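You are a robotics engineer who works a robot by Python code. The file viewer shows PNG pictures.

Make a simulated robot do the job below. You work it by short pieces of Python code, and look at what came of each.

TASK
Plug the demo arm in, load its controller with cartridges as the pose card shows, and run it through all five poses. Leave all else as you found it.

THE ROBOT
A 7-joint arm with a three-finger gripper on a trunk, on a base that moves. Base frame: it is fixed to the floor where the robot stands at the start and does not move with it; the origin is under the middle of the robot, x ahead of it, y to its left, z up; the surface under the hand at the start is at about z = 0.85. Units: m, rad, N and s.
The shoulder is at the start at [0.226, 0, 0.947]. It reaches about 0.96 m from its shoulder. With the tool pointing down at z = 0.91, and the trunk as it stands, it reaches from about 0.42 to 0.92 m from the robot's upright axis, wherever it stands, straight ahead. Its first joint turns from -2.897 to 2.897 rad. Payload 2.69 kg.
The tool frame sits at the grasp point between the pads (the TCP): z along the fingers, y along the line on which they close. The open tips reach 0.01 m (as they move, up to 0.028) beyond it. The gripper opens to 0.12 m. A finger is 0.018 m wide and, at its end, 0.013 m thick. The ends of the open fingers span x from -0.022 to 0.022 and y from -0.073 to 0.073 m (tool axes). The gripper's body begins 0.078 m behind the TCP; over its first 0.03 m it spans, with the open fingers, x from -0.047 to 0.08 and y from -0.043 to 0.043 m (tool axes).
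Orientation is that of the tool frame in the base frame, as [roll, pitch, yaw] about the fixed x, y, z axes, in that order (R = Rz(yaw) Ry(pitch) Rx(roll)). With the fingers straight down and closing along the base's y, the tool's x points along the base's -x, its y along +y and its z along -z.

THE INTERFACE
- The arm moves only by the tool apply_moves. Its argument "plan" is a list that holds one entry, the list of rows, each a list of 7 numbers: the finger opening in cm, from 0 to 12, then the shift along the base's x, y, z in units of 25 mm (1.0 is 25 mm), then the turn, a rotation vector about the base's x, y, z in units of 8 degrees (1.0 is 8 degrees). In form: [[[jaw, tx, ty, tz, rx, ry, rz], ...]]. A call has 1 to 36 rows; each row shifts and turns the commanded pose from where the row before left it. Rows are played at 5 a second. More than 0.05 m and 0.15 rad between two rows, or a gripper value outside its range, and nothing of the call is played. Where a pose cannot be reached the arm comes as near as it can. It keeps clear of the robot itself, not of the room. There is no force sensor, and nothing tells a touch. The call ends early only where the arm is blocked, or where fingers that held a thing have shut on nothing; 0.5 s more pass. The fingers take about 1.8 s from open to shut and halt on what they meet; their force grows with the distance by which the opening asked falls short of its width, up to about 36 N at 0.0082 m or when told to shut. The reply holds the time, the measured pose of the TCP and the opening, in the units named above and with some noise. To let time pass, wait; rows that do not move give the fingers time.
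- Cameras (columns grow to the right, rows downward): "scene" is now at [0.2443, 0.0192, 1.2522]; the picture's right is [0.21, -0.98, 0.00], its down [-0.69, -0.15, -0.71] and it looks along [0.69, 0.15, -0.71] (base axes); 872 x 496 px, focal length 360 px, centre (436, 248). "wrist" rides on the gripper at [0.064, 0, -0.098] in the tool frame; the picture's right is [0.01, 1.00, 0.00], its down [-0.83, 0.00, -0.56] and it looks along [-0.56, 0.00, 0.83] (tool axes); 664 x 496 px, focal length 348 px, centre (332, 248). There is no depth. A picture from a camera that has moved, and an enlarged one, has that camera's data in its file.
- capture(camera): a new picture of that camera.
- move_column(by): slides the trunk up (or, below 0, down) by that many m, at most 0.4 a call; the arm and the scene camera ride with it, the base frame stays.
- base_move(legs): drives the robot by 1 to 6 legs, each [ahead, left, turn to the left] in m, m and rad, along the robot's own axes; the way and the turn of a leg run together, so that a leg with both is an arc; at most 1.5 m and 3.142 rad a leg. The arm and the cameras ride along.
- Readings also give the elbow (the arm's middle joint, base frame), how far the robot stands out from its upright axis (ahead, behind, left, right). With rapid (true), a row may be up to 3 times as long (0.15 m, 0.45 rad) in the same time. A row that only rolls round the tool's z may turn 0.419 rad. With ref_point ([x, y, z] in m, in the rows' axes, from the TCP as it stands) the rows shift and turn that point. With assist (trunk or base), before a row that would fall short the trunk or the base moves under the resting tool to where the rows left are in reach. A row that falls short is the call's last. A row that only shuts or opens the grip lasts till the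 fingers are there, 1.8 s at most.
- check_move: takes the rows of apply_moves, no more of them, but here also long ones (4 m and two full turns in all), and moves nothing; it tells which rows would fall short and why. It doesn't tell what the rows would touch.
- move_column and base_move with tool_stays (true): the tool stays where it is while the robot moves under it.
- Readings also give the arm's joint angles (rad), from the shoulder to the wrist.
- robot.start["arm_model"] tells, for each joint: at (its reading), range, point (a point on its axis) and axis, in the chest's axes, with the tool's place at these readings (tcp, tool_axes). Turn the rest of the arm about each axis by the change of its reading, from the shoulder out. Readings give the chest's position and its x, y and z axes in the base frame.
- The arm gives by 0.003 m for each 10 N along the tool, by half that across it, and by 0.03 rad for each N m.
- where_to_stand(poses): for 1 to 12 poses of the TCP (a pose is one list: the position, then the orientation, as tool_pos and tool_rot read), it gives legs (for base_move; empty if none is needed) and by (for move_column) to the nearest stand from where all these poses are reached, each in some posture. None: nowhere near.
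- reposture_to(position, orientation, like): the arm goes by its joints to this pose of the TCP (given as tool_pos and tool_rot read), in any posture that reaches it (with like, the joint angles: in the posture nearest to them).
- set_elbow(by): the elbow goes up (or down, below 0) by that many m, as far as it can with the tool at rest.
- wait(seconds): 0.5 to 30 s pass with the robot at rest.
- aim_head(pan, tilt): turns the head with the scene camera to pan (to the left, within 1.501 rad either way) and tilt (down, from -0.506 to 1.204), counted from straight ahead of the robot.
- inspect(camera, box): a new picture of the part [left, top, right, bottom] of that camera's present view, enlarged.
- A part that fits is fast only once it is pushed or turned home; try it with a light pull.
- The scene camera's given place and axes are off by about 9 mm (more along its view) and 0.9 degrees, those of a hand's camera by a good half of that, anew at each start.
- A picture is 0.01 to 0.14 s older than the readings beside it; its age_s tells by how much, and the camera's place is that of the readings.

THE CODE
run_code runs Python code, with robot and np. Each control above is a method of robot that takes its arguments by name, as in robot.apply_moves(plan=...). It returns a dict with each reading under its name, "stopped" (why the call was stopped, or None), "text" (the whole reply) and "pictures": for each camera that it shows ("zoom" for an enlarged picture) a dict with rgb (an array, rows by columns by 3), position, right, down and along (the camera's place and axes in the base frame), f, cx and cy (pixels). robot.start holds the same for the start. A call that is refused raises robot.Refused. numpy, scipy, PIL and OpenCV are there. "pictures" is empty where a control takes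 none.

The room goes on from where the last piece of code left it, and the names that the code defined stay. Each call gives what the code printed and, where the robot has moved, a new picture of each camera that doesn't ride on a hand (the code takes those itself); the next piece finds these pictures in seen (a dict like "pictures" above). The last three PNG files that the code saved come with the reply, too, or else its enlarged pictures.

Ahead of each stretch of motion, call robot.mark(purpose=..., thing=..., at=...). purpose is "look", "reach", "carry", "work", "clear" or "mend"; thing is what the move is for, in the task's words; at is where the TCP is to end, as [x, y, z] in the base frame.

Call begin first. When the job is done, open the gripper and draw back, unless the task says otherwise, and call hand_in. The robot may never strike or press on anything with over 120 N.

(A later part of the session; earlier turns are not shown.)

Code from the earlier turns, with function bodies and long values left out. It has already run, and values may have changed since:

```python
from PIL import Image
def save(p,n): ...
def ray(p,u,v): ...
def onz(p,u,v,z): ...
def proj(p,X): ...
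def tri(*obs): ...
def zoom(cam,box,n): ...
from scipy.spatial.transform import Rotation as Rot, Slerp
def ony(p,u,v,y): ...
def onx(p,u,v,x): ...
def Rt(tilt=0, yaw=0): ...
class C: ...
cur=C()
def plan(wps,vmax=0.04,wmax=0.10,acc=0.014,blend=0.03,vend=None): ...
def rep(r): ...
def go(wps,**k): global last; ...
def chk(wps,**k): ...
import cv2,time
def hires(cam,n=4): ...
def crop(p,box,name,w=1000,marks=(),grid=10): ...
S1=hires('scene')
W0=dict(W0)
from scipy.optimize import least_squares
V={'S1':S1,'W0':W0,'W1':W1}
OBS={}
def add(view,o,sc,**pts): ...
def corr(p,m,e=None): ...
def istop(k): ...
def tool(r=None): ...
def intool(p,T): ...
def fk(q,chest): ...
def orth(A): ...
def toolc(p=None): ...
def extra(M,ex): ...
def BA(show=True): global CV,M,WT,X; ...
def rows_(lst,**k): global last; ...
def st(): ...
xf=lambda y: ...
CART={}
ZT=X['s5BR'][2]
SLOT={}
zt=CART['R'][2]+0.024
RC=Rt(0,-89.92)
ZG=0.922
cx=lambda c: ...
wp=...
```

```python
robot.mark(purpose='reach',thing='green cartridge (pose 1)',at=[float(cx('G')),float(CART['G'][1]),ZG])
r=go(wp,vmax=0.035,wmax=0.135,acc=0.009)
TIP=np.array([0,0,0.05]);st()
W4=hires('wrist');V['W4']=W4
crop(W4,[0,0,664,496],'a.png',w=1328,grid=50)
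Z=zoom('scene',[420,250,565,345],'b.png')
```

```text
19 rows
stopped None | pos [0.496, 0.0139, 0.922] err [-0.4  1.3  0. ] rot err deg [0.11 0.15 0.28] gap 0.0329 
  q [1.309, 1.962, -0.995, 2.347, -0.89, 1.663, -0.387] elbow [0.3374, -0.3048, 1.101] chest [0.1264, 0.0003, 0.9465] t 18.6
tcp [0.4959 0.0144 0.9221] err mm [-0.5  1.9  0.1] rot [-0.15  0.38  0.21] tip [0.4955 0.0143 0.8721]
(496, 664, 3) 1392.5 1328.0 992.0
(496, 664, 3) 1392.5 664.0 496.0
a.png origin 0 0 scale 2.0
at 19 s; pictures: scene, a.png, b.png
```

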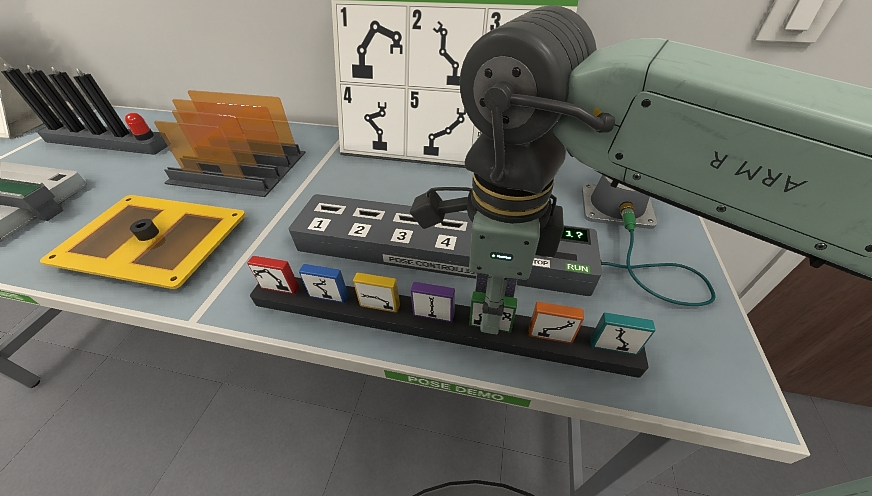

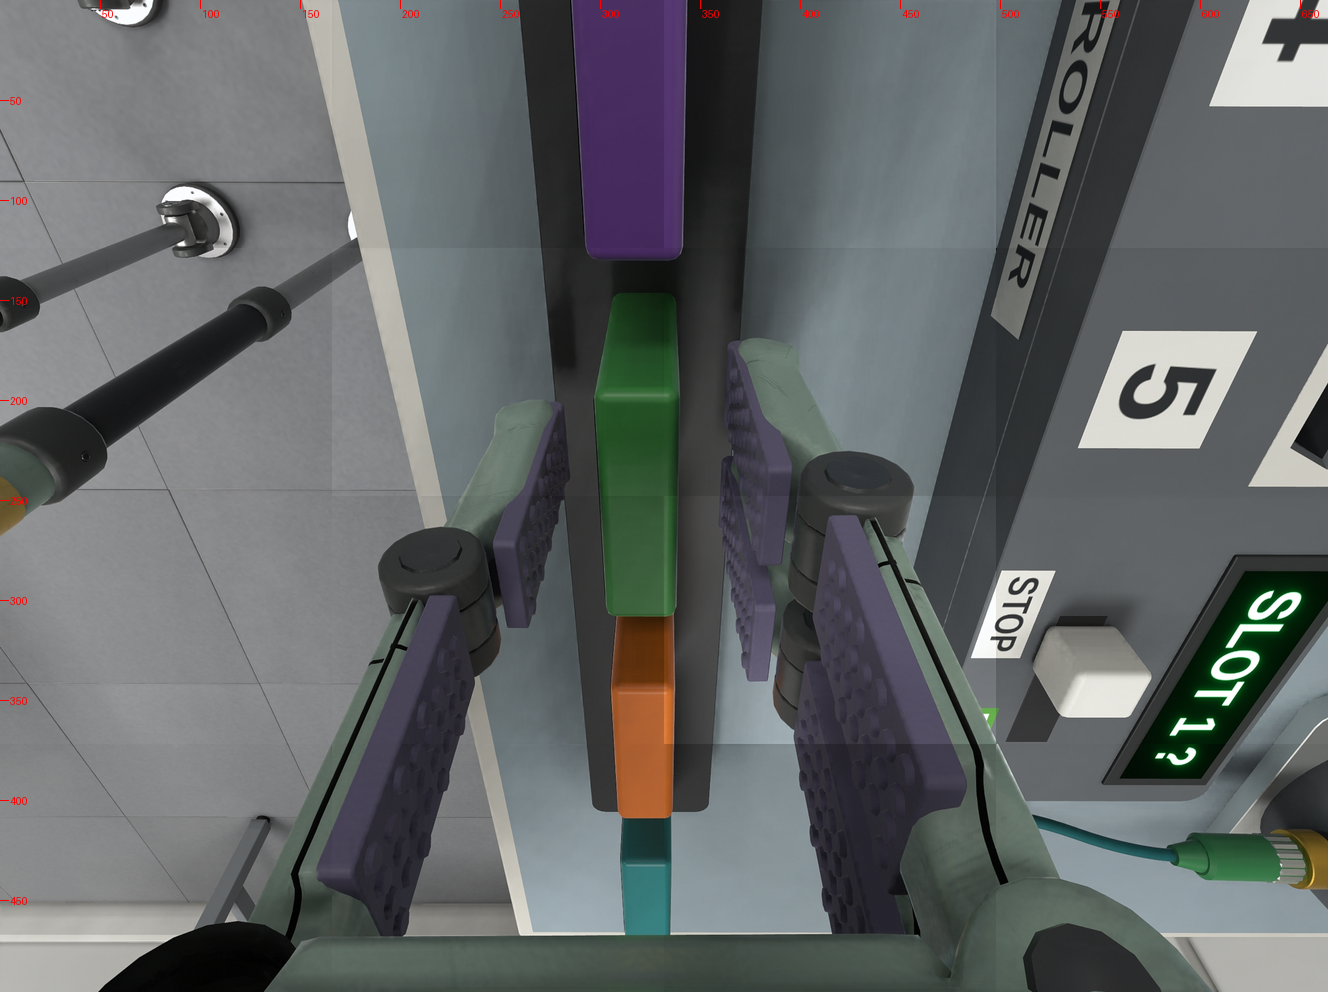

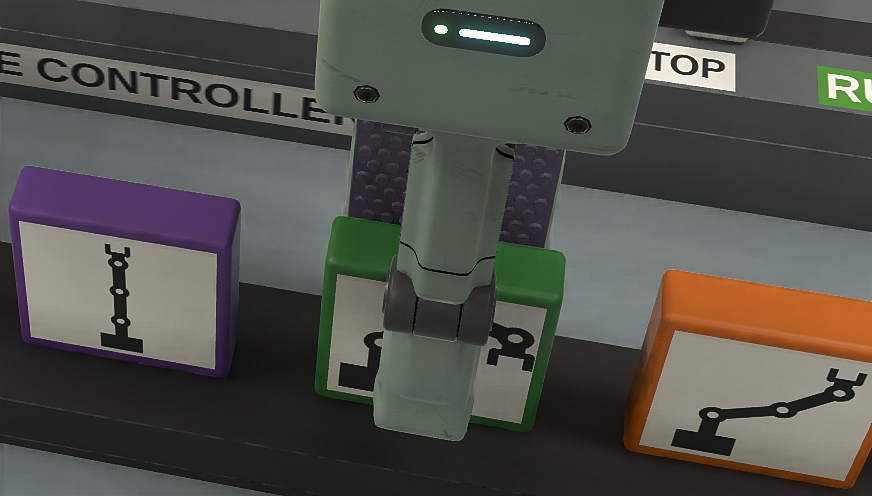

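```python
def sub(view,keys,win=6):
    g=cv2.cvtColor(V[view]['big'],cv2.COLOR_RGB2GRAY)
    for k in keys:
        p0=np.array(OBS[k][view])*4-0.5
        p=cv2.cornerSubPix(g,p0.astype(np.float32).reshape(1,1,2),(win,win),(1,1),(3,40,0.01)).ravel()
        if np.linalg.norm(p-p0)<4: OBS[k][view]=tuple(((p+0.5)/4).tolist())
        else: print('kept',k,p-p0)
pts=dict(n5FL=(1122,331),n5BL=(1257,331),n5BR=(1200,448),n5FR=(1078,448),n4FR=(1209,106),stopFL=(1003,571),stopBL=(1055,571),stopBR=(1020,658),stopFR=(971,658),s5FR=(1248,486),dFL=(1243,571),dFR=(1119,778),dBR=(1200,778))
add('W4',(0,0),2,**pts);sub('W4',pts)
BA(show=['TTR','RBL','s1FL','s5BR','runBR','sock']+list(pts))
def update():
    global ZT
    for c in 'RBYPGOT':
        Ps=[]
        for k in('TL','TR','BR','BL'):
            P=onx(CV['S1'],*OBS[c+k]['S1'],0.49);Ps.append(onx(CV['S1'],*OBS[c+k]['S1'],xf(P[1])))
        CART[c]=np.mean(Ps,0)
    ZT=X['s5BR'][2]
    for i in range(1,6): SLOT[i]=np.mean([onz(CV['S1'],*OBS['s%d%s'%(i,k)]['S1'],ZT) for k in('BL','BR','FR','FL')],0)
    print(CART,SLOT)
update()
crop(W4,[262,130,382,325],'a.png',w=720)
```

```text
kept dFL [4.2693 0.0934]
cost 41.75810133153888 n 133 {'scene': array([ 0.0026,  0.0033,  0.0084, -0.0024, -0.018 ,  0.0092]), 'wrist': array([ 0.0029, -0.0048, -0.0076,  0.0018,  0.0014,  0.008 ])} sd [0.0008 0.0009 0.0008 0.0018 0.0013 0.001  0.0002 0.0004 0.0007 0.0015
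 0.0011 0.0008]
[[ 0.0028  0.0036  0.0037 -0.0053 -0.0336  0.0192]
 [ 0.0913 -0.1351  0.0393  0.0478 -0.105  -0.1104]
 [ 0.3545 -0.2607 -0.339  -0.5291  0.2809 -0.359 ]
 [-0.2771 -0.0841 -0.3372  0.1335  0.3516 -0.144 ]
 [ 0.305   0.2156  0.3471  0.2233  0.1445  0.5088]
 [ 0.4841  0.4188  0.1701 -0.0061  0.0004  0.1738]]
[0.0286 0.0267 0.0604 0.0094] [-0.6  0.5 -0.2 -0.2 -0.   0.6 -0.5 -1.7 -0.1  0.6 -0.2 -0.2 -0.4  0.7
 -0.  -1.4  0.2  0.2 -0.8 -0.2  0.   0.1  0.4 -0.3  0.4 -0.8] [ 0.0719  0.0032 -0.1015]
runBR [ 0.5952 -0.1018  0.8934] [0.4 0.3 0.7] {'S1': (-0.1, 0.0), 'W1': (-0.1, -0.0), 'W2': (0.1, 0.0)}
stopBR [ 0.5952 -0.0518  0.8935] [0.3 0.3 0.7] {'S1': (-0.0, -0.0), 'W1': (-0.0, -0.1), 'W4': (0.0, 0.0)}
stopFR [ 0.5821 -0.0518  0.8935] [0.3 0.3 0.7] {'S1': (0.1, 0.1), 'W1': (0.0, -0.1), 'W4': (0.1, 0.0)}
dFL [ 0.6397 -0.0209  0.8943] [0.3 0.3 0.7] {'S1': (0.0, 0.2), 'W1': (0.0, -0.4), 'W4': (0.2, 0.1)}
dFR [ 0.6399 -0.1028  0.8945] [0.4 0.2 0.7] {'S1': (0.1, -0.0), 'W1': (-0.0, -0.1), 'W2': (-0.0, 0.0), 'W3': (0.0, 0.0), 'W4': (0.0, -0.0)}
dBR [ 0.6647 -0.1028  0.8945] [0.4 0.2 0.7] {'S1': (0.0, 0.0), 'W1': (0.3, -0.0), 'W2': (-0.1, 0.1), 'W3': (-0.0, 0.1), 'W4': (-0.3, -0.1)}
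s5BR [0.6499 0.0025 0.8933] [0.4 0.3 0.7] {'S1': (0.0, 0.0), 'W1': (0.0, 0.0)}
s5FR [0.6303 0.0026 0.8934] [0.4 0.3 0.7] {'S1': (0.0, -0.1), 'W4': (-0.0, -0.0)}
n5BL [0.6153 0.0384 0.8934] [0.4 0.3 0.7] {'S1': (0.0, -0.1), 'W4': (-0.0, -0.0)}
n5BR [0.6153 0.0123 0.8934] [0.4 0.3 0.7] {'S1': (0.0, 0.0), 'W4': (0.0, -0.0)}
n5FL [0.5892 0.0384 0.8934] [0.3 0.3 0.7] {'S1': (-0.1, -0.0), 'W4': (-0.0, 0.0)}
n5FR [0.5891 0.0123 0.8934] [0.3 0.3 0.7] {'S1': (-0.0, -0.1), 'W4': (-0.0, 0.0)}
stopBL [ 0.5953 -0.0218  0.8934] [0.4 0.3 0.7] {'S1': (0.0, -0.1), 'W4': (-0.0, -0.0)}
stopFL [ 0.5821 -0.0217  0.8934] [0.3 0.3 0.7] {'S1': (-0.0, 0.1), 'W4': (0.0, 0.0)}
sock [ 0.7375 -0.1716  0.8807] [0.5 0.3 0.8] {'S1': (-0.2, -0.1), 'W1': (-0.3, 0.3), 'W2': (0.0, 0.0), 'W3': (0.0, -0.2)}
s1FL [0.6297 0.3039 0.8934] [0.4 0.3 0.7] {'S1': (-0.0, 0.0), 'W0': (-0.0, 0.0)}
TTR [ 0.489  -0.1489  0.9185] [0.4 0.3 0.7] {'S1': (0.0, 0.0), 'W1': (0.0, 0.0)}
RBL [0.4881 0.3145 0.8753] [0.4 0.3 0.8] {'S1': (0.2, -0.2), 'W0': (0.0, -0.1)}
n4FR [0.5892 0.0765 0.8934] [0.4 0.3 0.7] {'S1': (-0.1, -0.1), 'W4': (-0.0, 0.0)}
{'R': array([0.4882, 0.2928, 0.8967]), 'B': array([0.4883, 0.2229, 0.8965]), 'Y': array([0.4884, 0.153 , 0.8964]), 'P': array([0.4885, 0.083 , 0.8965]), 'G': array([0.4887, 0.0131, 0.8964]), 'O': array([ 0.4888, -0.0569,  0.8963]), 'T': array([ 0.4889, -0.1269,  0.8965])} {1: array([0.6395, 0.2811, 0.8933]), 2: array([0.6395, 0.2171, 0.8933]), 3: array([0.6397, 0.1531, 0.8933]), 4: array([0.6397, 0.0892, 0.8933]), 5: array([0.6399, 0.0253, 0.8933])}
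a.png origin 262 130 scale 6.0
at 19 s; pictures: a.png
```

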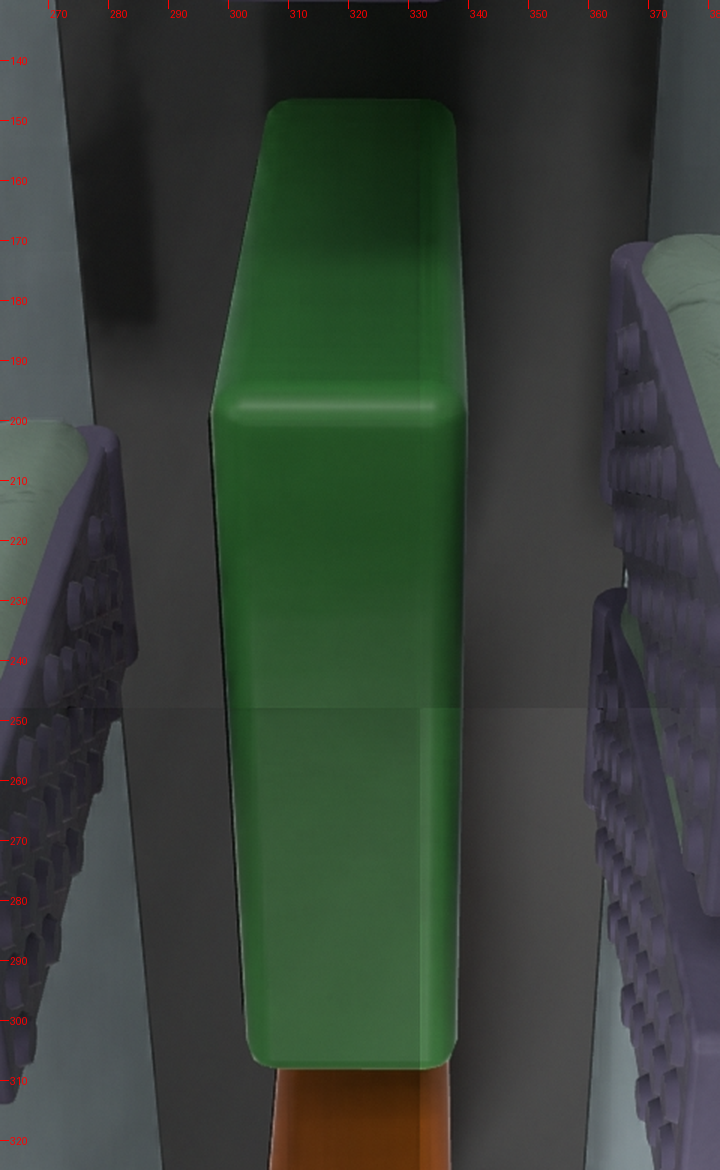

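```python
from scipy.ndimage import map_coordinates,gaussian_filter
from scipy.spatial import ConvexHull
_d=np.random.default_rng(0).normal(size=(1500,3));_d/=np.linalg.norm(_d,axis=1)[:,None]
HB=np.array([.024,.007,.024]);RB=0.002
BOX=np.concatenate([_d[(np.sign(_d)==sg).all(1)]*RB+np.array(sg)*(HB-RB) for sg in[(a,b,c) for a in(-1,1) for b in(-1,1) for c in(-1,1)]])
def projN(p,P):
    d=P-p['position'];a=d@p['along'];return np.c_[p['cx']+p['f']*(d@p['right'])/a,p['cy']+p['f']*(d@p['down'])/a]
def zt_(z):
    q=dict(WT);q.update(f=z['f'],cx=z['cx'],cy=z['cy']);return q
def fitcart(z,c0,name=None):
    p=zt_(z);im=gaussian_filter(np.asarray(z['rgb']).astype(float),(0.8,0.8,0));c=np.array(c0,float)
    for rng in(12,6,4):
        uv=projN(p,BOX+c);h=ConvexHull(uv).vertices;A=[];b=[]
        for i,j in zip(h,np.roll(h,-1)):
            e=uv[j]-uv[i];L=np.linalg.norm(e)
            if L<25:continue
            n=np.array([e[1],-e[0]])/L
            for t in np.linspace(.12,.88,8):
                P=BOX[i]*(1-t)+BOX[j]*t+c;m=proj(p,P);ss=np.arange(-rng,rng+.01,.25)
                pr=np.mean([np.array([map_coordinates(im[...,k],[(m[1]+ss*n[1]+o*e[1]/L)-.5,(m[0]+ss*n[0]+o*e[0]/L)-.5],order=1) for k in range(3)]) for o in(-2,0,2)],0)
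                ch=pr/(pr.sum(0)+20);g=np.linalg.norm(np.gradient(ch,axis=1),axis=0);g=gaussian_filter(g,2)
                A.append([(proj(p,P+1e-3*np.eye(3)[k])-m)@n for k in range(3)]);b.append(ss[g.argmax()])
        A=np.array(A);b=np.array(b)
        o=least_squares(lambda x:np.r_[A@x-b,(c[2]*1000+x[2]-c0[2]*1000)*10],np.zeros(3),loss='soft_l1');c=c+o.x/1000
    if name:
        I=np.asarray(z['rgb']).astype(np.uint8).copy();I=cv2.resize(I,None,fx=2,fy=2,interpolation=cv2.INTER_CUBIC);uv=projN(p,BOX+c)*2-.5
        cv2.polylines(I,[np.round(uv[ConvexHull(uv).vertices]).astype(np.int32)],True,(255,0,255),1);Image.fromarray(I).save(name)
    print('cart in tool mm',np.round(c*1000,2),'rms',np.sqrt(np.mean(o.fun**2)).round(2));return c
def ccen(c): return CART[c]+[0.0072,0,0]
CB=[190,130,456,329]
T=toolc();c0=T[1].T@(ccen('G')-T[0]);print('expected',c0*1000)
fitcart(zoom('wrist',CB,'a.png'),c0,'a.png')
r=rows_([(0,0,0,0)]);T=st();c0=T[1].T@(ccen('G')-T[0]);print('expected',c0*1000)
cg=fitcart(zoom('wrist',CB,'b.png'),c0,'b.png')
```

```text
expected [-1.3324  0.1578 25.6593]
cart in tool mm [-0.55 -0.52 23.53] rms 3.67
stopped None | pos [0.496, 0.0139, 0.9219] err [-0.4  1.3 -0.1] rot err deg [ 0.12 -0.32  0.22] gap 0.0139 
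  q [1.312, 1.96, -0.99, 2.353, -0.894, 1.66, -0.386] elbow [0.3361, -0.3096, 1.103] chest [0.1264, 0.0003, 0.9465] t 19.5
tcp [0.4962 0.0152 0.9218] err mm [-0.2  2.6 -0.2] rot [ 0.   -0.15  0.1 ] tip [0.4963 0.0152 0.8718]
expected [-2.1481 -0.3575 25.3884]
cart in tool mm [-2.38  0.16 25.09] rms 2.04
at 20 s; pictures: scene, a.png, b.png
```

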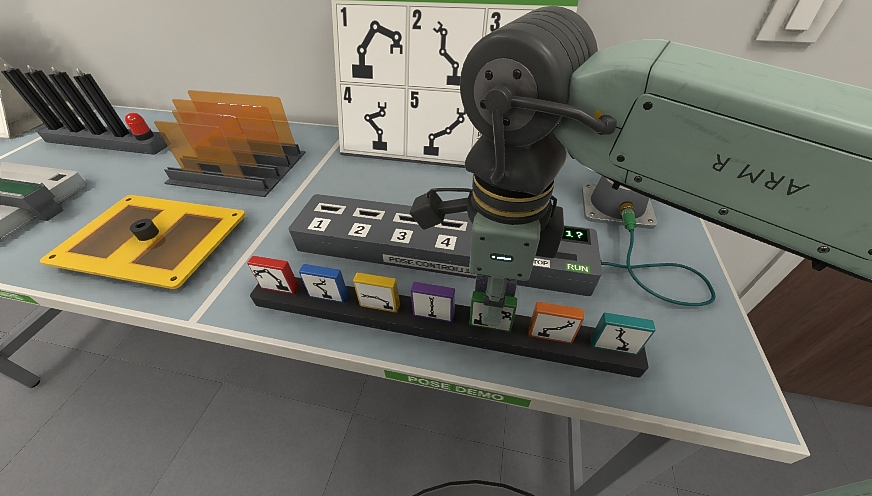

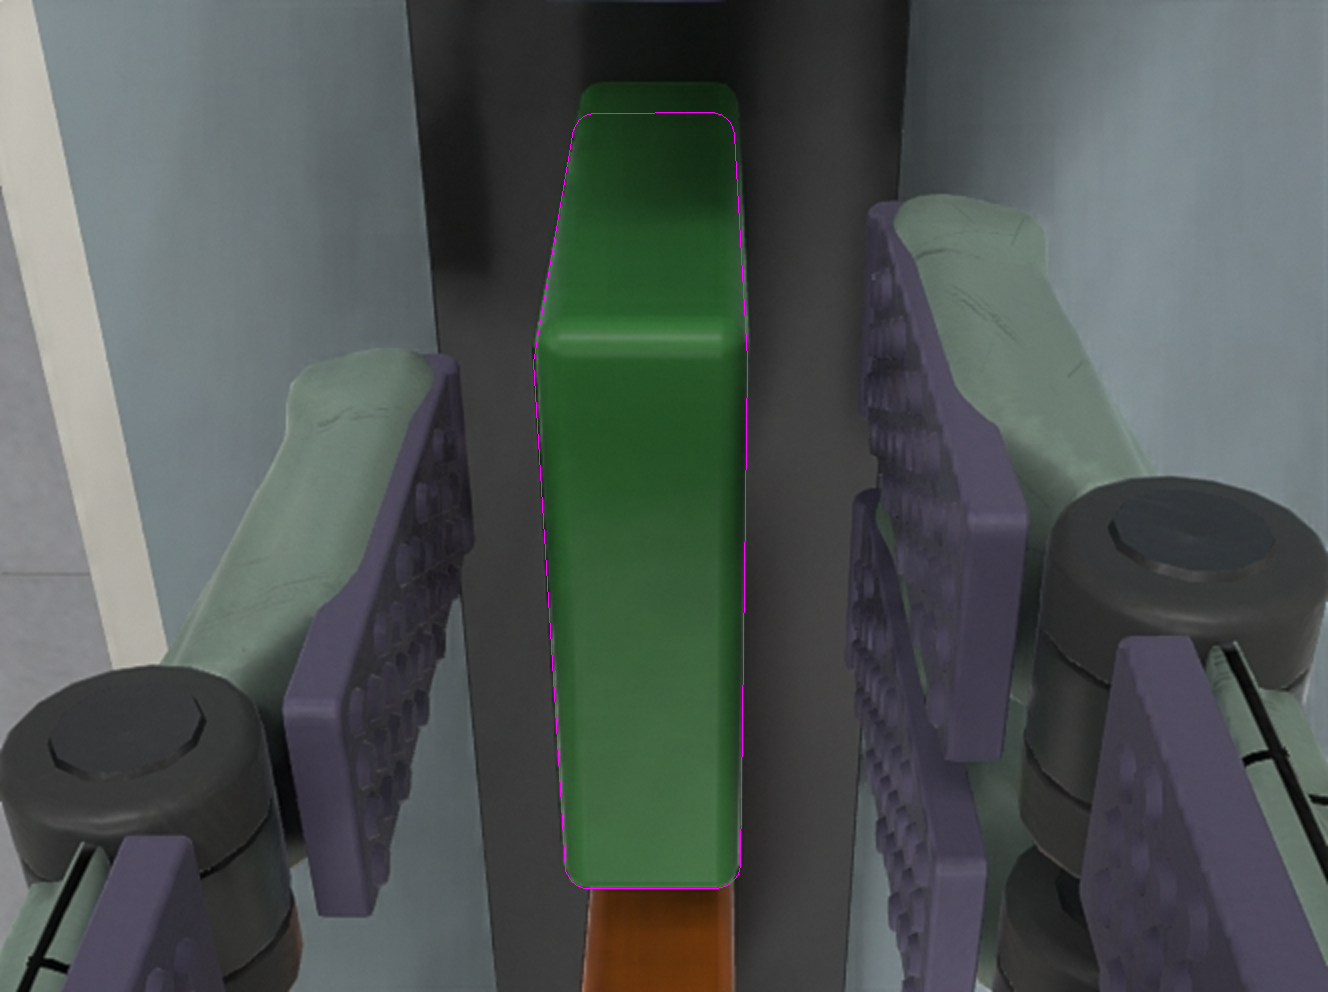

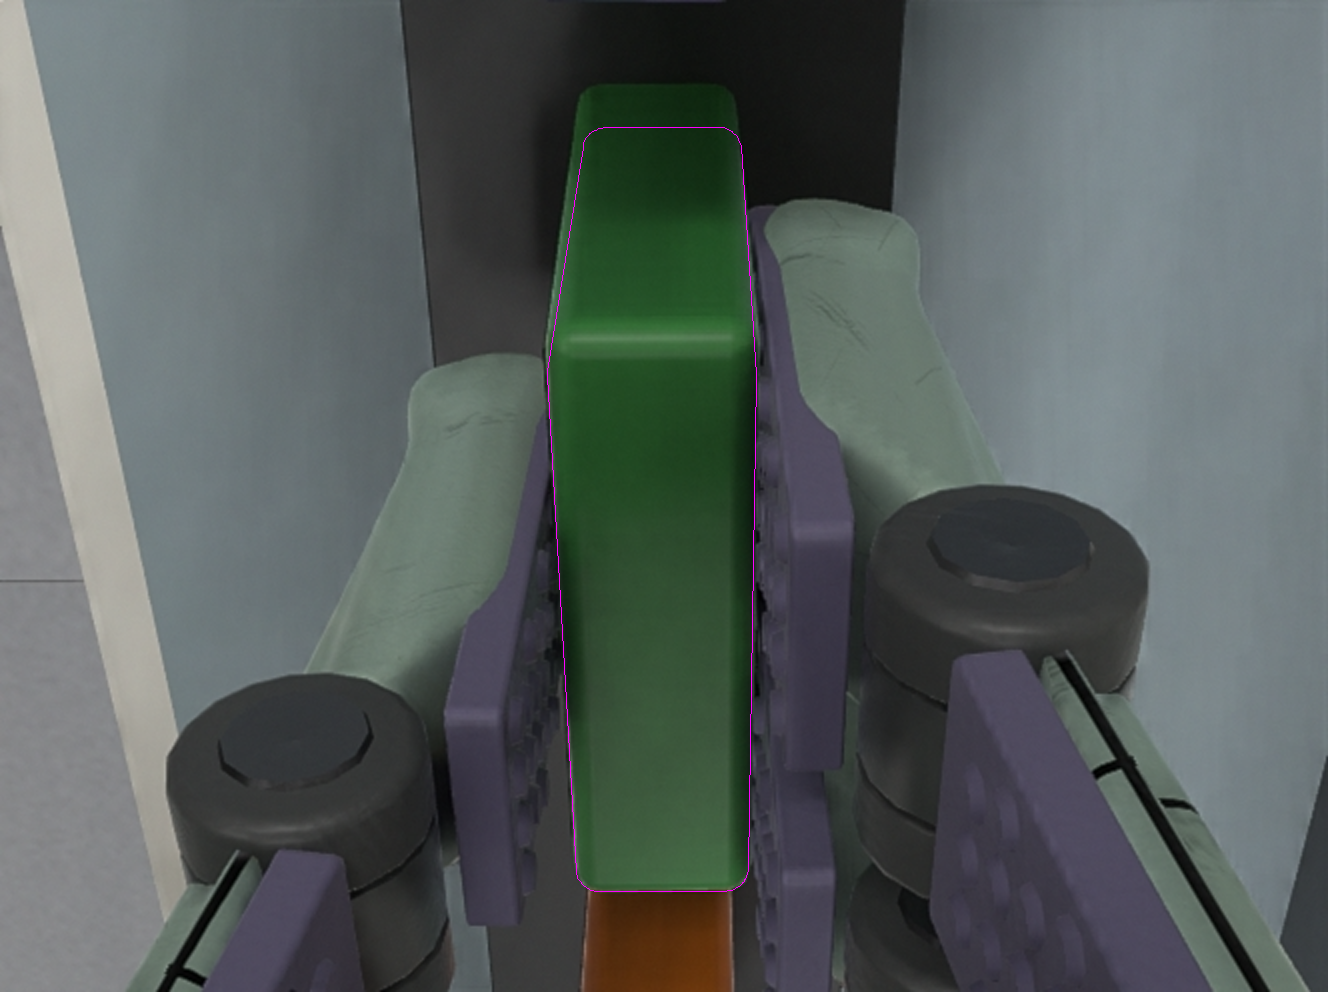

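```python
SG=np.sign(BOX);SPH=(BOX-SG*(HB-RB))/RB
def edges(p,im,P3,rng,minL=25):
    """P3(x)->points; returns list of (i,j,t,target uv,normal)"""
    uv=projN(p,P3);h=ConvexHull(uv).vertices;out=[]
    for i,j in zip(h,np.roll(h,-1)):
        e=uv[j]-uv[i];L=np.linalg.norm(e)
        if L<minL:continue
        n=np.array([e[1],-e[0]])/L
        for t in np.linspace(.12,.88,8):
            m=proj(p,P3[i]*(1-t)+P3[j]*t);ss=np.arange(-rng,rng+.01,.25)
            pr=np.mean([np.array([map_coordinates(im[k],[(m[1]+ss*n[1]+o*e[1]/L)-.5,(m[0]+ss*n[0]+o*e[0]/L)-.5],order=1) for k in range(3)]) for o in(-2,0,2)],0)
            ch=pr-pr.mean(0);g=gaussian_filter(np.linalg.norm(np.gradient(ch,axis=1),axis=0),3)
            out.append((i,j,t,m+n*ss[g.argmax()],n))
    return out
def eres(p,P3,E): 
    I=[e[0] for e in E];J=[e[1] for e in E];t=np.array([e[2] for e in E])[:,None]
    return ((projN(p,P3[I]*(1-t)+P3[J]*t)-np.array([e[3] for e in E]))*np.array([e[4] for e in E])).sum(1)
def bigcam(p):
    q=dict(p);q.update(f=p['f']*4,cx=p['cx']*4,cy=p['cy']*4);return q
chan=lambda a:[np.asarray(a)[...,k].astype(np.float32) for k in range(3)]
views=[(bigcam(CV[v]),chan(V[v]['big'])) for v in('S1','W4')]
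mk=lambda x:(SPH*RB+SG*(x[3:6]-RB))@RC.T+x[:3]
x=np.r_[ccen('G'),.025,.007,.026]
for rng in(14,7,4):
    Es=[edges(p,im,mk(x),rng,15) for p,im in views]
    o=least_squares(lambda x:np.concatenate([eres(p,mk(x),E) for (p,_),E in zip(views,Es)]),x,x_scale=1e-3,loss='soft_l1');x=o.x;print(x,np.sqrt(np.mean(o.fun**2)),ccen('G'))
```

```text
[0.4958 0.0134 0.8955 0.025  0.007  0.026 ] 4.00703476249298 [0.4959 0.0131 0.8964]
[0.4958 0.0133 0.8956 0.0251 0.007  0.0257] 1.7035677810626781 [0.4959 0.0131 0.8964]
[0.4958 0.0132 0.8953 0.025  0.007  0.0261] 0.7433064410206687 [0.4959 0.0131 0.8964]
at 20 s; pictures: none, as the robot has not moved
```

```python
HB=np.array([.025,.007,.026]);BOX=SPH*RB+SG*(HB-RB)
def ccen(c): return CART[c]+[0.0071,0,-0.0011]
def fitcart(z,c0,name=None):
    p=zt_(z);im=[gaussian_filter(a,0.7) for a in chan(z['rgb'])];x=np.r_[c0,0,0,0]
    mk=lambda x:BOX@Rot.from_rotvec(x[3:]).as_matrix().T+x[:3]
    for rng in(12,6,3):
        E=edges(p,im,mk(x),rng)
        o=least_squares(lambda x:np.r_[eres(p,mk(x),E),x[3:]/0.02,(x[2]-c0[2])/0.0007],x,x_scale=1e-3,loss='soft_l1');x=o.x
    if name:
        I=np.asarray(z['rgb']).astype(np.uint8).copy();uv=projN(p,mk(x))-.5
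        cv2.polylines(I,[np.round(uv[ConvexHull(uv).vertices]).astype(np.int32)],True,(255,0,255),1);Image.fromarray(I).save(name)
    print('cart in tool mm',np.round(x[:3]*1000,2),'deg',np.round(np.degrees(x[3:]),2),'rms',np.sqrt(np.mean(o.fun**2)).round(2));return x
cg=fitcart(zoom('wrist',CB,'b.png'),np.array([-0.0015,0,0.0265]),'b.png')
tgt=SLOT[1]-RC@np.r_[cg[:2],0];tgt[2]=0.970;print(tgt)
wp=[(cur.p+[0,0,0.045],None,None),((0.54,0.05,0.995),None,None),(tgt+[0,0,0.025],None,None),(tgt,None,None)]
chk(wp,vmax=0.035,acc=0.007,blend=0.022)
assert abs(cg[0])<0.003
robot.mark(purpose='carry',thing='green cartridge (pose 1)',at=[float(tgt[0]),float(tgt[1]),0.946])
r=go(wp,vmax=0.035,acc=0.007,blend=0.022);st()
cg2=fitcart(zoom('wrist',CB,'b.png'),cg[:3],'b.png')
W5=hires('wrist');V['W5']=W5
crop(W5,[0,0,664,496],'a.png',w=1328,grid=50)
Z=zoom('scene',[255,145,400,235],'c.png')
```

```text
cart in tool mm [-0.67 -0.04 26.46] deg [ 0.6   0.35 -0.07] rms 0.53
[0.6395 0.2817 0.97  ]
16 every row is in reach
16 rows
stopped None | pos [0.6399, 0.2813, 0.9699] err [ 0.4 -0.4 -0.1] rot err deg [-0.06  0.15  0.05] gap 0.0139 
  q [0.278, 2.028, -1.344, 1.555, -1.103, 1.782, -0.195] elbow [0.5428, -0.0518, 1.1148] chest [0.1263, -0.0006, 0.9473] t 23.1
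tcp [0.6387 0.2826 0.9696] err mm [-0.8  0.9 -0.4] rot [-0.21  0.16  0.07] tip [0.6386 0.2825 0.9196]
cart in tool mm [-0.76 -0.09 26.6 ] deg [ 0.64  0.2  -0.01] rms 0.55
(496, 664, 3) 1392.5 1328.0 992.0
(496, 664, 3) 1392.5 664.0 496.0
a.png origin 0 0 scale 2.0
at 23 s; pictures: scene, b.png, a.png, c.png
```

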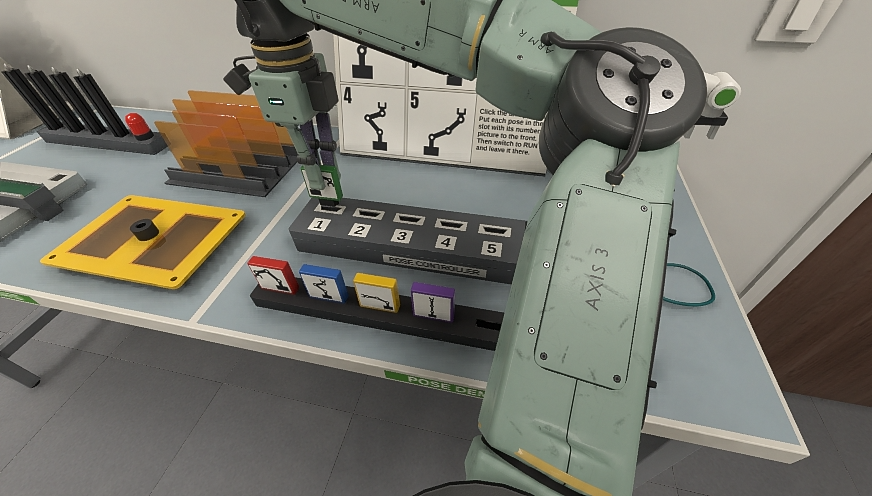

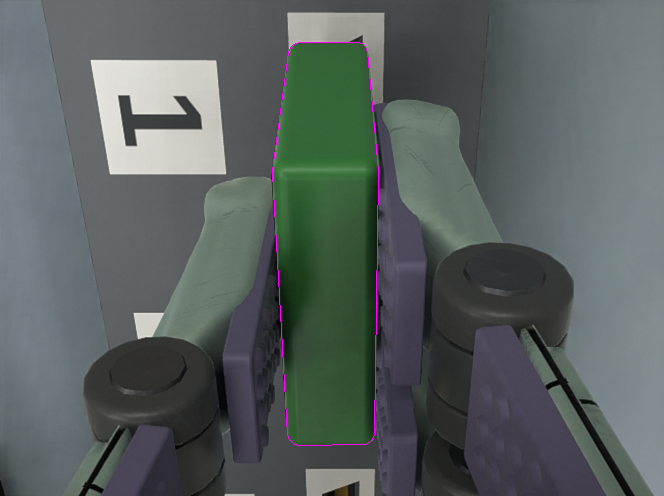

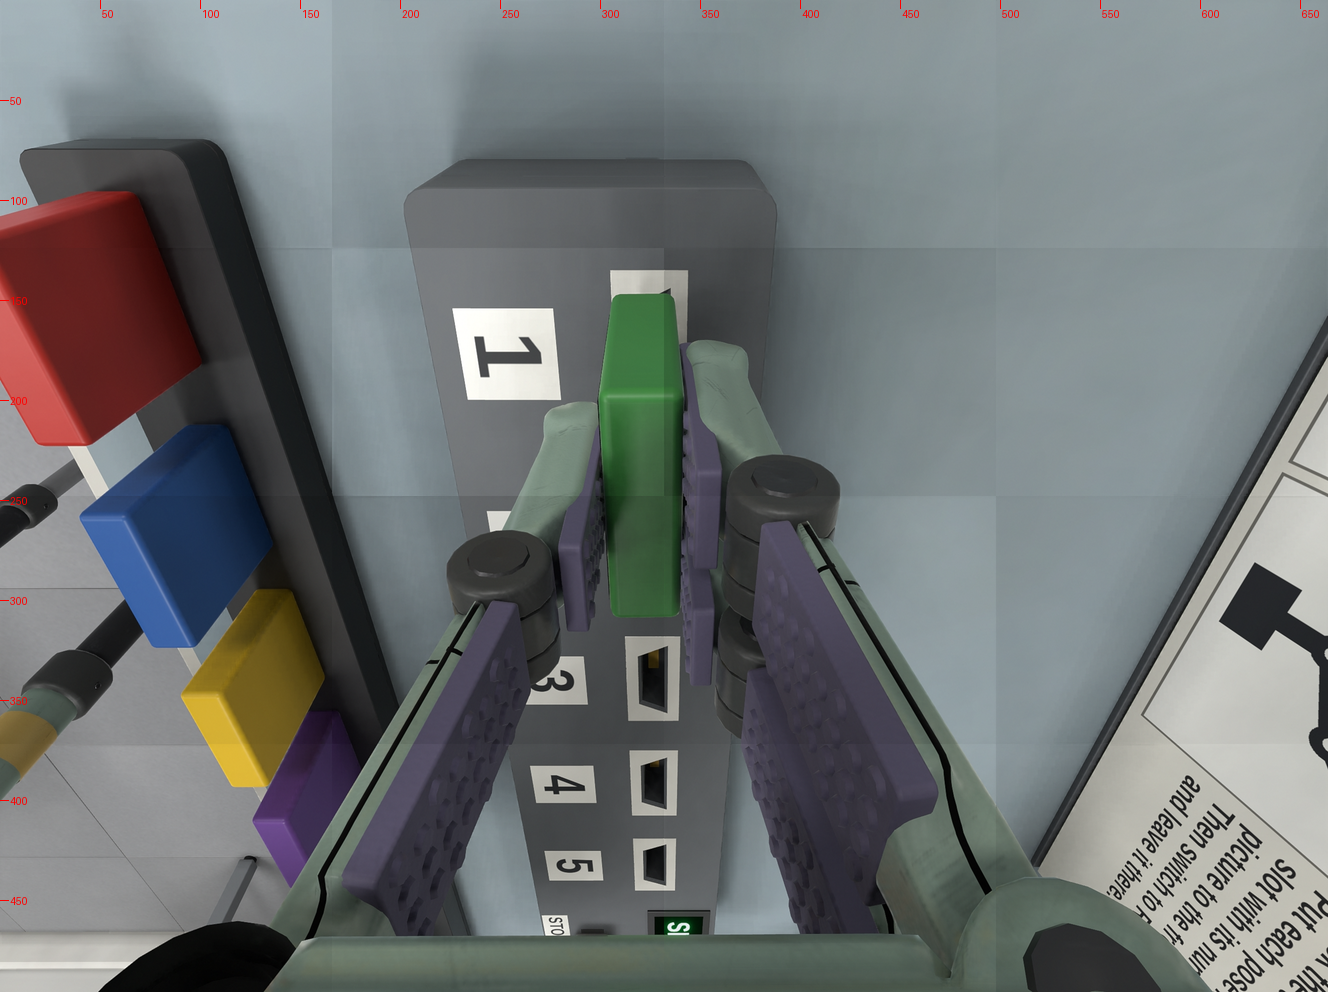

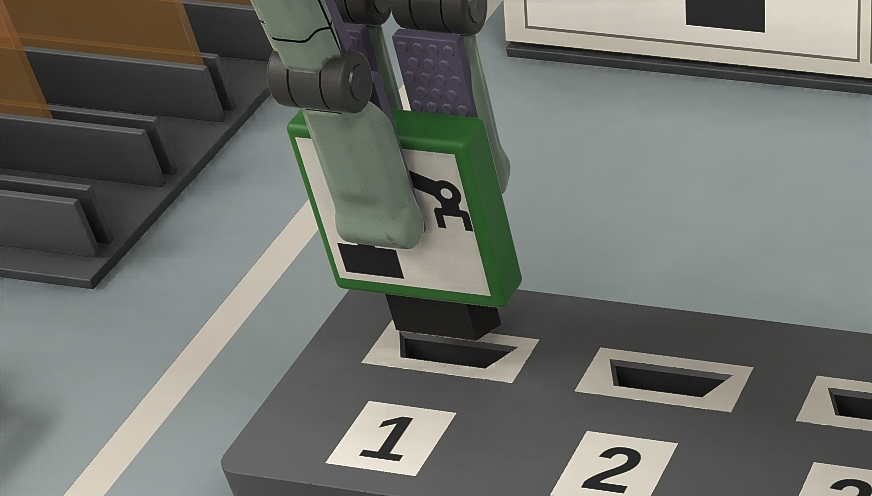

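```python
pts=dict(n1FL=(452,308),n1BL=(553,308),n1BR=(561,400),n1FR=(467,400),s1FL=(610,270),s1BL=(688,270),n2FL=(487,511),s3FL=(625,636),s3BL=(680,636),s3BR=(678,720),s3FR=(628,720),s4FL=(630,750),s4BL=(678,750),s4BR=(676,815),s4FR=(632,815),s5FL=(633,839),s5BL=(676,839),s5BR=(675,890),s5FR=(635,890),n3BL=(584,657),n3BR=(588,704),n4FL=(530,766),n4BL=(593,766),n4BR=(597,803),n4FR=(536,803),n5FL=(544,851),n5BL=(601,851),n5BR=(603,880),n5FR=(549,880))
add('W5',(0,0),2,**pts);sub('W5',pts)
BA(show=['TTR','RBL','s1FL','s1BL','s5BR','n1FL','n1BR','n5FL','n5BR']);update()
yaw=np.arctan2(SLOT[5][0]-SLOT[1][0],SLOT[1][1]-SLOT[5][1]);Rk=Rot.from_euler('z',yaw).as_matrix();C3=np.mean(list(SLOT.values()),0);print(np.degrees(yaw),C3)
MOD={}
for i in range(1,6):
    SLOT[i]=C3+Rk@[0,(3-i)*0.064,0]
    for k,(a,b) in dict(FL=(-1,1),BL=(1,1),BR=(1,-1),FR=(-1,-1)).items():
        MOD['s%d%s'%(i,k)]=SLOT[i]+Rk@[a*.0098,b*.0228,0];MOD['n%d%s'%(i,k)]=SLOT[i]+Rk@[-.0376+a*.013,b*.013,0]
print({k:tuple(np.round((X[k]-MOD[k])*1000,1).tolist()) for k in MOD if k in X})
def pnp(Wv):
    g=cv2.cvtColor(Wv['big'],cv2.COLOR_RGB2GRAY);e=np.zeros(6);ks=list(MOD);P=np.array([MOD[k] for k in ks])
    for win,tol in((14,14),(7,5),(6,2.5)):
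        uv=projN(corr(Wv,M['wrist'],e),P)*4-.5
        ok=(uv>25).all(1)&(uv[:,0]<2630)&(uv[:,1]<1960)
        q=cv2.cornerSubPix(g,uv[ok].astype(np.float32).reshape(-1,1,2),(win,win),(1,1),(3,40,0.01)).reshape(-1,2)
        d=np.linalg.norm(q-uv[ok],axis=1);good=(d<tol)&(d>1e-3)
        good&=np.array([np.ptp(g[int(b)-5:int(b)+6,int(a)-5:int(a)+6])>45 and g[int(b)-5:int(b)+6,int(a)-5:int(a)+6].max()>140 for a,b in q])
        Pg=P[ok][good];qg=(q[good]+.5)/4
        o=least_squares(lambda e:np.r_[((projN(corr(Wv,M['wrist'],e),Pg)-qg)/0.15).ravel(),e/[.001,.001,.001,.003,.003,.003]],e,x_scale=1e-3,loss='soft_l1');e=o.x
    p=corr(Wv,M['wrist'],e);R=np.c_[p['right'],p['down'],p['along']]@np.c_[WT['right'],WT['down'],WT['along']].T
    t=p['position']-R@WT['position']
    print('pnp n',len(Pg),'median px',np.median(np.abs(o.fun[:-6]))*.15,'e',np.round(e*1000,1),'tcp',t,'err',np.round((t-cur.p)*1000,2))
    return t,R
def offs(T,c,i,L=0.038):
    Rc=T[1]@Rot.from_rotvec(c[3:]).as_matrix();cc=T[0]+T[1]@c[:3]
    o=cc+Rc@[0,0,L]-SLOT[i];rv=Rot.from_matrix(Rc@Rt(0,-90+np.degrees(yaw)).T).as_rotvec(degrees=True)
    print('connector end - slot mm',np.round(o*1000,2),'body bottom above top mm',round((cc[2]-0.026-SLOT[i][2])*1000,2),'tilt deg',np.round(rv,2));return o,rv
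T=pnp(W5);offs(T,cg2,1)
Zc=corr(Z,M['scene']);print([onx(Zc,*uv,0.6355) for uv in[(396,330),(473,340),(386,295),(466,305)]],onx(Zc,501,324,0.6435))
```

```text
cost 51.64071268670241 n 191 {'scene': array([ 0.0026,  0.0035,  0.0083, -0.002 , -0.0185,  0.0091]), 'wrist': array([ 0.0027, -0.0048, -0.0074,  0.0017,  0.0028,  0.0077])} sd [0.0007 0.0008 0.0008 0.0015 0.0012 0.0009 0.0002 0.0004 0.0006 0.0009
 0.0009 0.0007]
[[ 0.0029  0.0038  0.0037 -0.0043 -0.0343  0.019 ]
 [ 0.3655 -0.1741 -0.2796  0.0583 -0.1686 -0.0552]
 [ 0.2799 -0.2915 -0.3944 -0.637   0.1721 -0.1168]
 [-0.251  -0.0896 -0.341   0.0625  0.2817 -0.126 ]
 [ 0.4714  0.2847  0.2981  0.2204  0.203   0.5876]
 [ 0.4556  0.2506  0.1598  0.0215  0.0132  0.0932]
 [ 0.2531  0.2016  0.5504  0.0732  0.6733 -0.3238]]
[0.0285 0.0266 0.0603 0.0094] [-0.7  0.4 -0.4 -0.3 -0.   0.5 -0.6 -1.7 -0.2  0.6 -0.4 -0.1 -0.6  0.6
 -0.3 -1.5  0.1  0.2 -1.  -0.1 -0.2  0.1  0.3 -0.4  0.3 -0.9] [ 0.0718  0.003  -0.1014]
s5BR [0.6499 0.0027 0.8933] [0.3 0.3 0.7] {'S1': (0.0, 0.0), 'W1': (0.0, 0.0), 'W5': (-0.0, -0.0)}
n5BR [0.6152 0.0125 0.8934] [0.3 0.2 0.7] {'S1': (0.0, 0.1), 'W4': (-0.0, -0.0), 'W5': (0.0, -0.0)}
n5FL [0.589  0.0386 0.8934] [0.3 0.2 0.7] {'S1': (-0.1, 0.0), 'W4': (-0.0, -0.0), 'W5': (0.1, 0.1)}
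s1FL [0.6298 0.3043 0.8933] [0.3 0.3 0.7] {'S1': (0.0, 0.0), 'W0': (-0.0, 0.1), 'W5': (-0.0, -0.0)}
s1BL [0.6493 0.3043 0.8932] [0.3 0.3 0.7] {'S1': (-0.1, 0.0), 'W0': (0.0, 0.1), 'W5': (-0.0, 0.0)}
n1BR [0.6147 0.2684 0.8934] [0.3 0.3 0.7] {'S1': (0.1, -0.0), 'W5': (-0.0, -0.0)}
n1FL [0.5886 0.2945 0.8934] [0.3 0.3 0.7] {'S1': (-0.0, 0.1), 'W5': (0.0, 0.0)}
TTR [ 0.4891 -0.1488  0.9182] [0.3 0.3 0.7] {'S1': (0.0, 0.0), 'W1': (0.0, 0.0)}
RBL [0.4881 0.3148 0.8753] [0.3 0.3 0.7] {'S1': (0.2, -0.3), 'W0': (0.0, -0.1)}
{'R': array([0.4882, 0.2932, 0.8965]), 'B': array([0.4883, 0.2233, 0.8963]), 'Y': array([0.4885, 0.1533, 0.8963]), 'P': array([0.4886, 0.0833, 0.8963]), 'G': array([0.4887, 0.0132, 0.8962]), 'O': array([ 0.4889, -0.0567,  0.8961]), 'T': array([ 0.489 , -0.1268,  0.8963])} {1: array([0.6395, 0.2814, 0.8933]), 2: array([0.6395, 0.2174, 0.8933]), 3: array([0.6397, 0.1534, 0.8933]), 4: array([0.6397, 0.0895, 0.8933]), 5: array([0.6399, 0.0255, 0.8933])}
0.08881931256687767 [0.6397 0.1534 0.8933]
{'s1FL': (0.2, 0.1, -0.1), 'n1FL': (-0.3, 0.1, 0.0), 's1BL': (0.1, 0.1, -0.1), 'n1BL': (-0.2, 0.1, -0.0), 'n1BR': (-0.2, 0.0, 0.0), 'n1FR': (-0.2, 0.1, 0.1), 'n2FL': (-0.2, 0.2, 0.0), 'n2BL': (-0.2, 0.0, -0.0), 's2BR': (-0.1, 0.2, -0.1), 'n2BR': (-0.3, 0.1, 0.1), 's2FR': (0.0, 0.2, -0.2), 's3FL': (0.1, 0.1, -0.1), 's3BL': (0.2, 0.0, -0.1), 'n3BL': (-0.2, 0.1, 0.0), 's3BR': (0.1, -0.0, -0.0), 'n3BR': (-0.1, 0.0, 0.1), 's3FR': (0.1, 0.1, -0.0), 's4FL': (0.2, 0.2, -0.0), 'n4FL': (-0.2, 0.1, 0.0), 's4BL': (0.2, 0.0, -0.1), 'n4BL': (-0.1, 0.0, -0.0), 's4BR': (0.2, -0.0, -0.0), 'n4BR': (-0.1, -0.0, 0.1), 's4FR': (0.2, 0.1, -0.0), 'n4FR': (-0.2, 0.3, 0.1), 's5FL': (0.2, 0.1, -0.1), 'n5FL': (-0.2, 0.2, 0.0), 's5BL': (0.2, 0.0, -0.1), 'n5BL': (-0.1, 0.2, 0.1), 's5BR': (0.2, 0.1, 0.0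), 'n5BR': (-0.1, 0.1, 0.1), 's5FR': (0.2, 0.2, 0.0), 'n5FR': (-0.2, 0.1, 0.0)}
pnp n 29 median px 0.15393308413507611 e [ 0.1 -0.2  1.1 -1.8  1.3  0.4] tcp [0.639  0.282  0.9687] err [-0.53  0.24 -1.29]
connector end - slot mm [-1.06 -0.46 10.77] body bottom above top mm 22.77 tilt deg [-0.11  0.72  0.08]
[array([0.6355, 0.2942, 0.902 ]), array([0.6355, 0.271 , 0.902 ]), array([0.6355, 0.2939, 0.9142]), array([0.6355, 0.2701, 0.9143])] [0.6435 0.2661 0.9022]
at 23 s; pictures: none, as the robot has not moved
```

```python
C3=C3+[0.00015,0.0001,0]
for i in range(1,6):
    SLOT[i]=C3+Rk@[0,(3-i)*0.064,0]
    for k,(a,b) in dict(FL=(-1,1),BL=(1,1),BR=(1,-1),FR=(-1,-1)).items():
        MOD['s%d%s'%(i,k)]=SLOT[i]+Rk@[a*.0098,b*.0228,0];MOD['n%d%s'%(i,k)]=SLOT[i]+Rk@[-.038+a*.013,b*.013,0]
import io,contextlib
def hw():
    with contextlib.redirect_stdout(io.StringIO()): return hires('wrist')
Rn=Rot.from_rotvec([0,-0.6,0],degrees=True).as_matrix()@cur.R
r=go([(cur.p+[0.0004,0.0005,-0.009],Rn,None)],vmax=0.005,acc=0.004)
Wx=hw();T=pnp(Wx);offs(T,cg2,1)
Z=zoom('scene',[255,155,400,237],'c.png')
```

```text
3 rows
stopped None | pos [0.6386, 0.2837, 0.9615] err [-1.3  1.5  0.5] rot err deg [0.17 0.17 0.16] gap 0.0139 
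  q [0.283, 2.019, -1.351, 1.576, -1.117, 1.763, -0.185] elbow [0.545, -0.0546, 1.1113] chest [0.1262, -0.0006, 0.9473] t 23.9
pnp n 28 median px 0.049955334120227235 e [-0.8  0.3  0.8 -2.2  1.6  1.2] tcp [0.639  0.2835 0.9607] err [-0.91  1.27 -0.3 ]
connector end - slot mm [-0.72  1.22  2.76] body bottom above top mm 14.75 tilt deg [0.12 0.31 0.1 ]
at 24 s; pictures: scene, c.png
```

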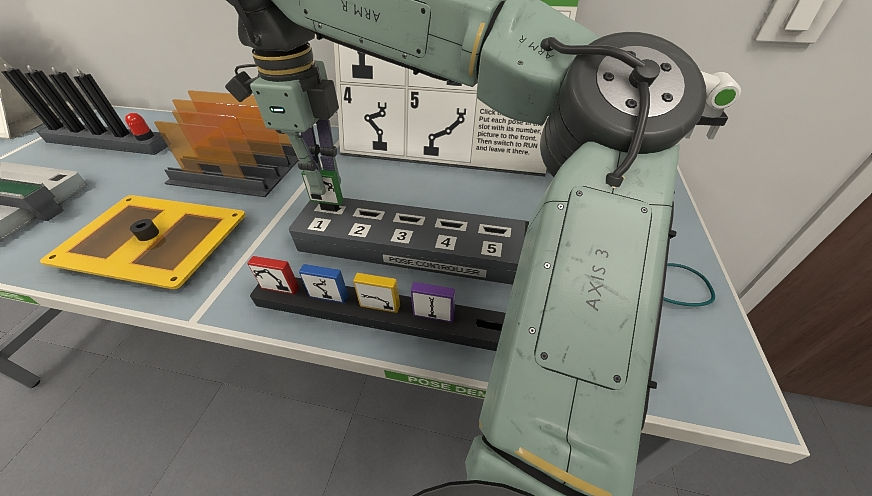

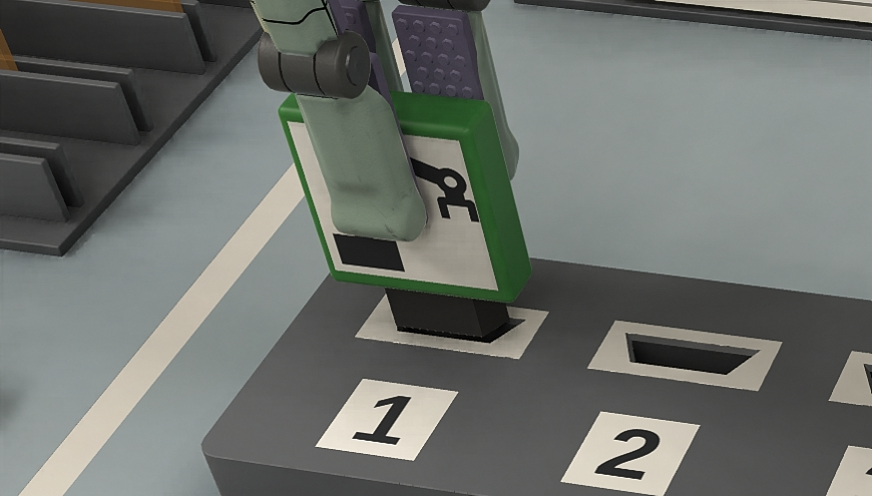

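```python
robot.mark(purpose='work',thing='green cartridge (pose 1)',at=[0.640,0.2815,0.945])
r=rows_([(0,0.6,-1.0,-1.5),(0,0,0,-2.5),(0,0,0,-3),(0,0,0,-3)])
Wx=hw();T=pnp(Wx);cg3=fitcart(zoom('wrist',CB,'b.png'),cg[:3],'b.png');offs(T,cg3,1)
Z=zoom('scene',[255,155,400,237],'c.png')
```

```text
stopped None | pos [0.64, 0.2809, 0.9508] err [-0.5 -0.3 -0.2] rot err deg [0.17 0.17 0.16] gap 0.0139 
  q [0.29, 2.007, -1.361, 1.597, -1.127, 1.747, -0.182] elbow [0.5467, -0.0603, 1.1033] chest [0.1262, -0.0006, 0.9473] t 25.1
pnp n 31 median px 0.053512138094077955 e [-0.7  0.1  1.2 -0.8  1.1  0.5] tcp [0.6397 0.2823 0.9503] err [-0.83  1.07 -0.69]
cart in tool mm [-0.88 -0.02 26.75] deg [ 0.46  0.4  -0.07] rms 0.54
connector end - slot mm [ 0.18 -0.   -7.78] body bottom above top mm 4.22 tilt deg [0.28 0.1  0.17]
at 25 s; pictures: scene, b.png, c.png
```

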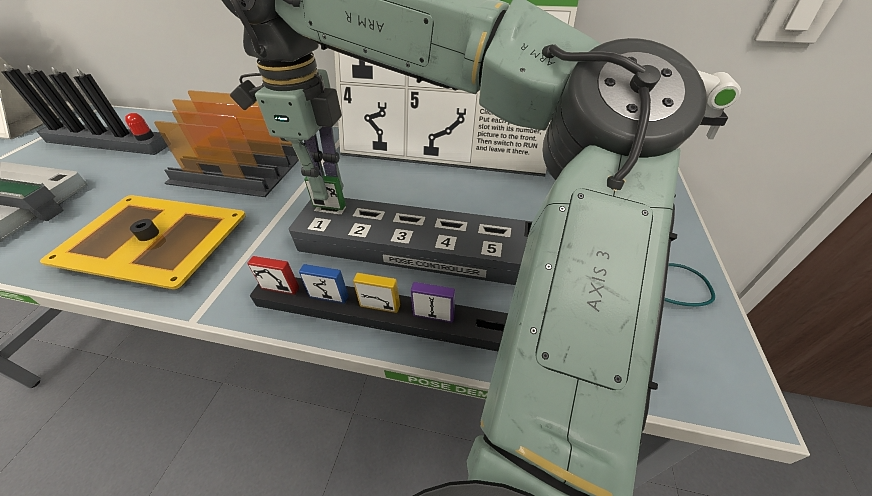

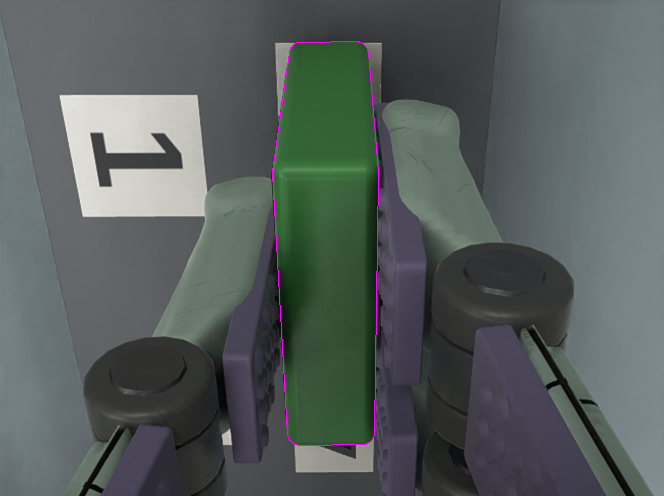

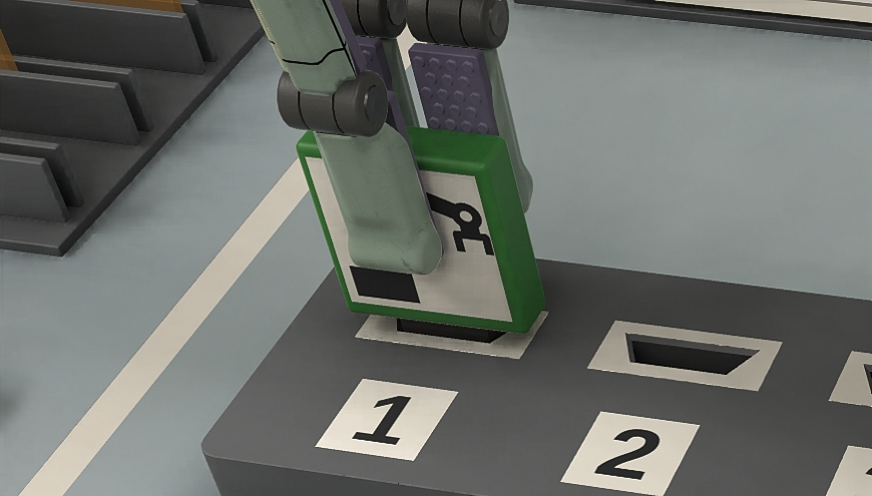

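```python
r=rows_([(0,0,0,-3.5),(0,0,0,-3.5),(0,0,0,-3)])
def look(i,c0,box=None):
    global Wx
    Wx=hw();T=pnp(Wx);c=fitcart(zoom('wrist',CB,'b.png'),c0[:3],'b.png');o,rv=offs(T,c,i)
    u,v=proj(CV['S1'],SLOT[i]);zoom('scene',[int(u)-72,int(v)-54,int(u)+73,int(v)+28],'c.png');return T,c,o,rv
_=look(1,cg)
```

```text
stopped None | pos [0.6402, 0.2818, 0.9448] err [-0.3  0.6  3.8] rot err deg [ 0.29 -0.06  0.05] gap 0.0139 
  q [0.293, 2.002, -1.365, 1.611, -1.138, 1.737, -0.176] elbow [0.5441, -0.0601, 1.1033] chest [0.1264, -0.0001, 0.9488] t 26.1
pnp n 28 median px 0.06620498697211019 e [ 0.6 -0.1  0.2 -2.8 -1.2 -0.6] tcp [0.6395 0.2818 0.9456] err [-1.01  0.57  4.65]
cart in tool mm [-0.91 -0.03 26.74] deg [ 0.49  0.47 -0.04] rms 0.56
connector end - slot mm [  0.27  -0.42 -12.43] body bottom above top mm -0.44 tilt deg [ 0.41 -0.14  0.13]
at 26 s; pictures: scene, b.png, c.png
```

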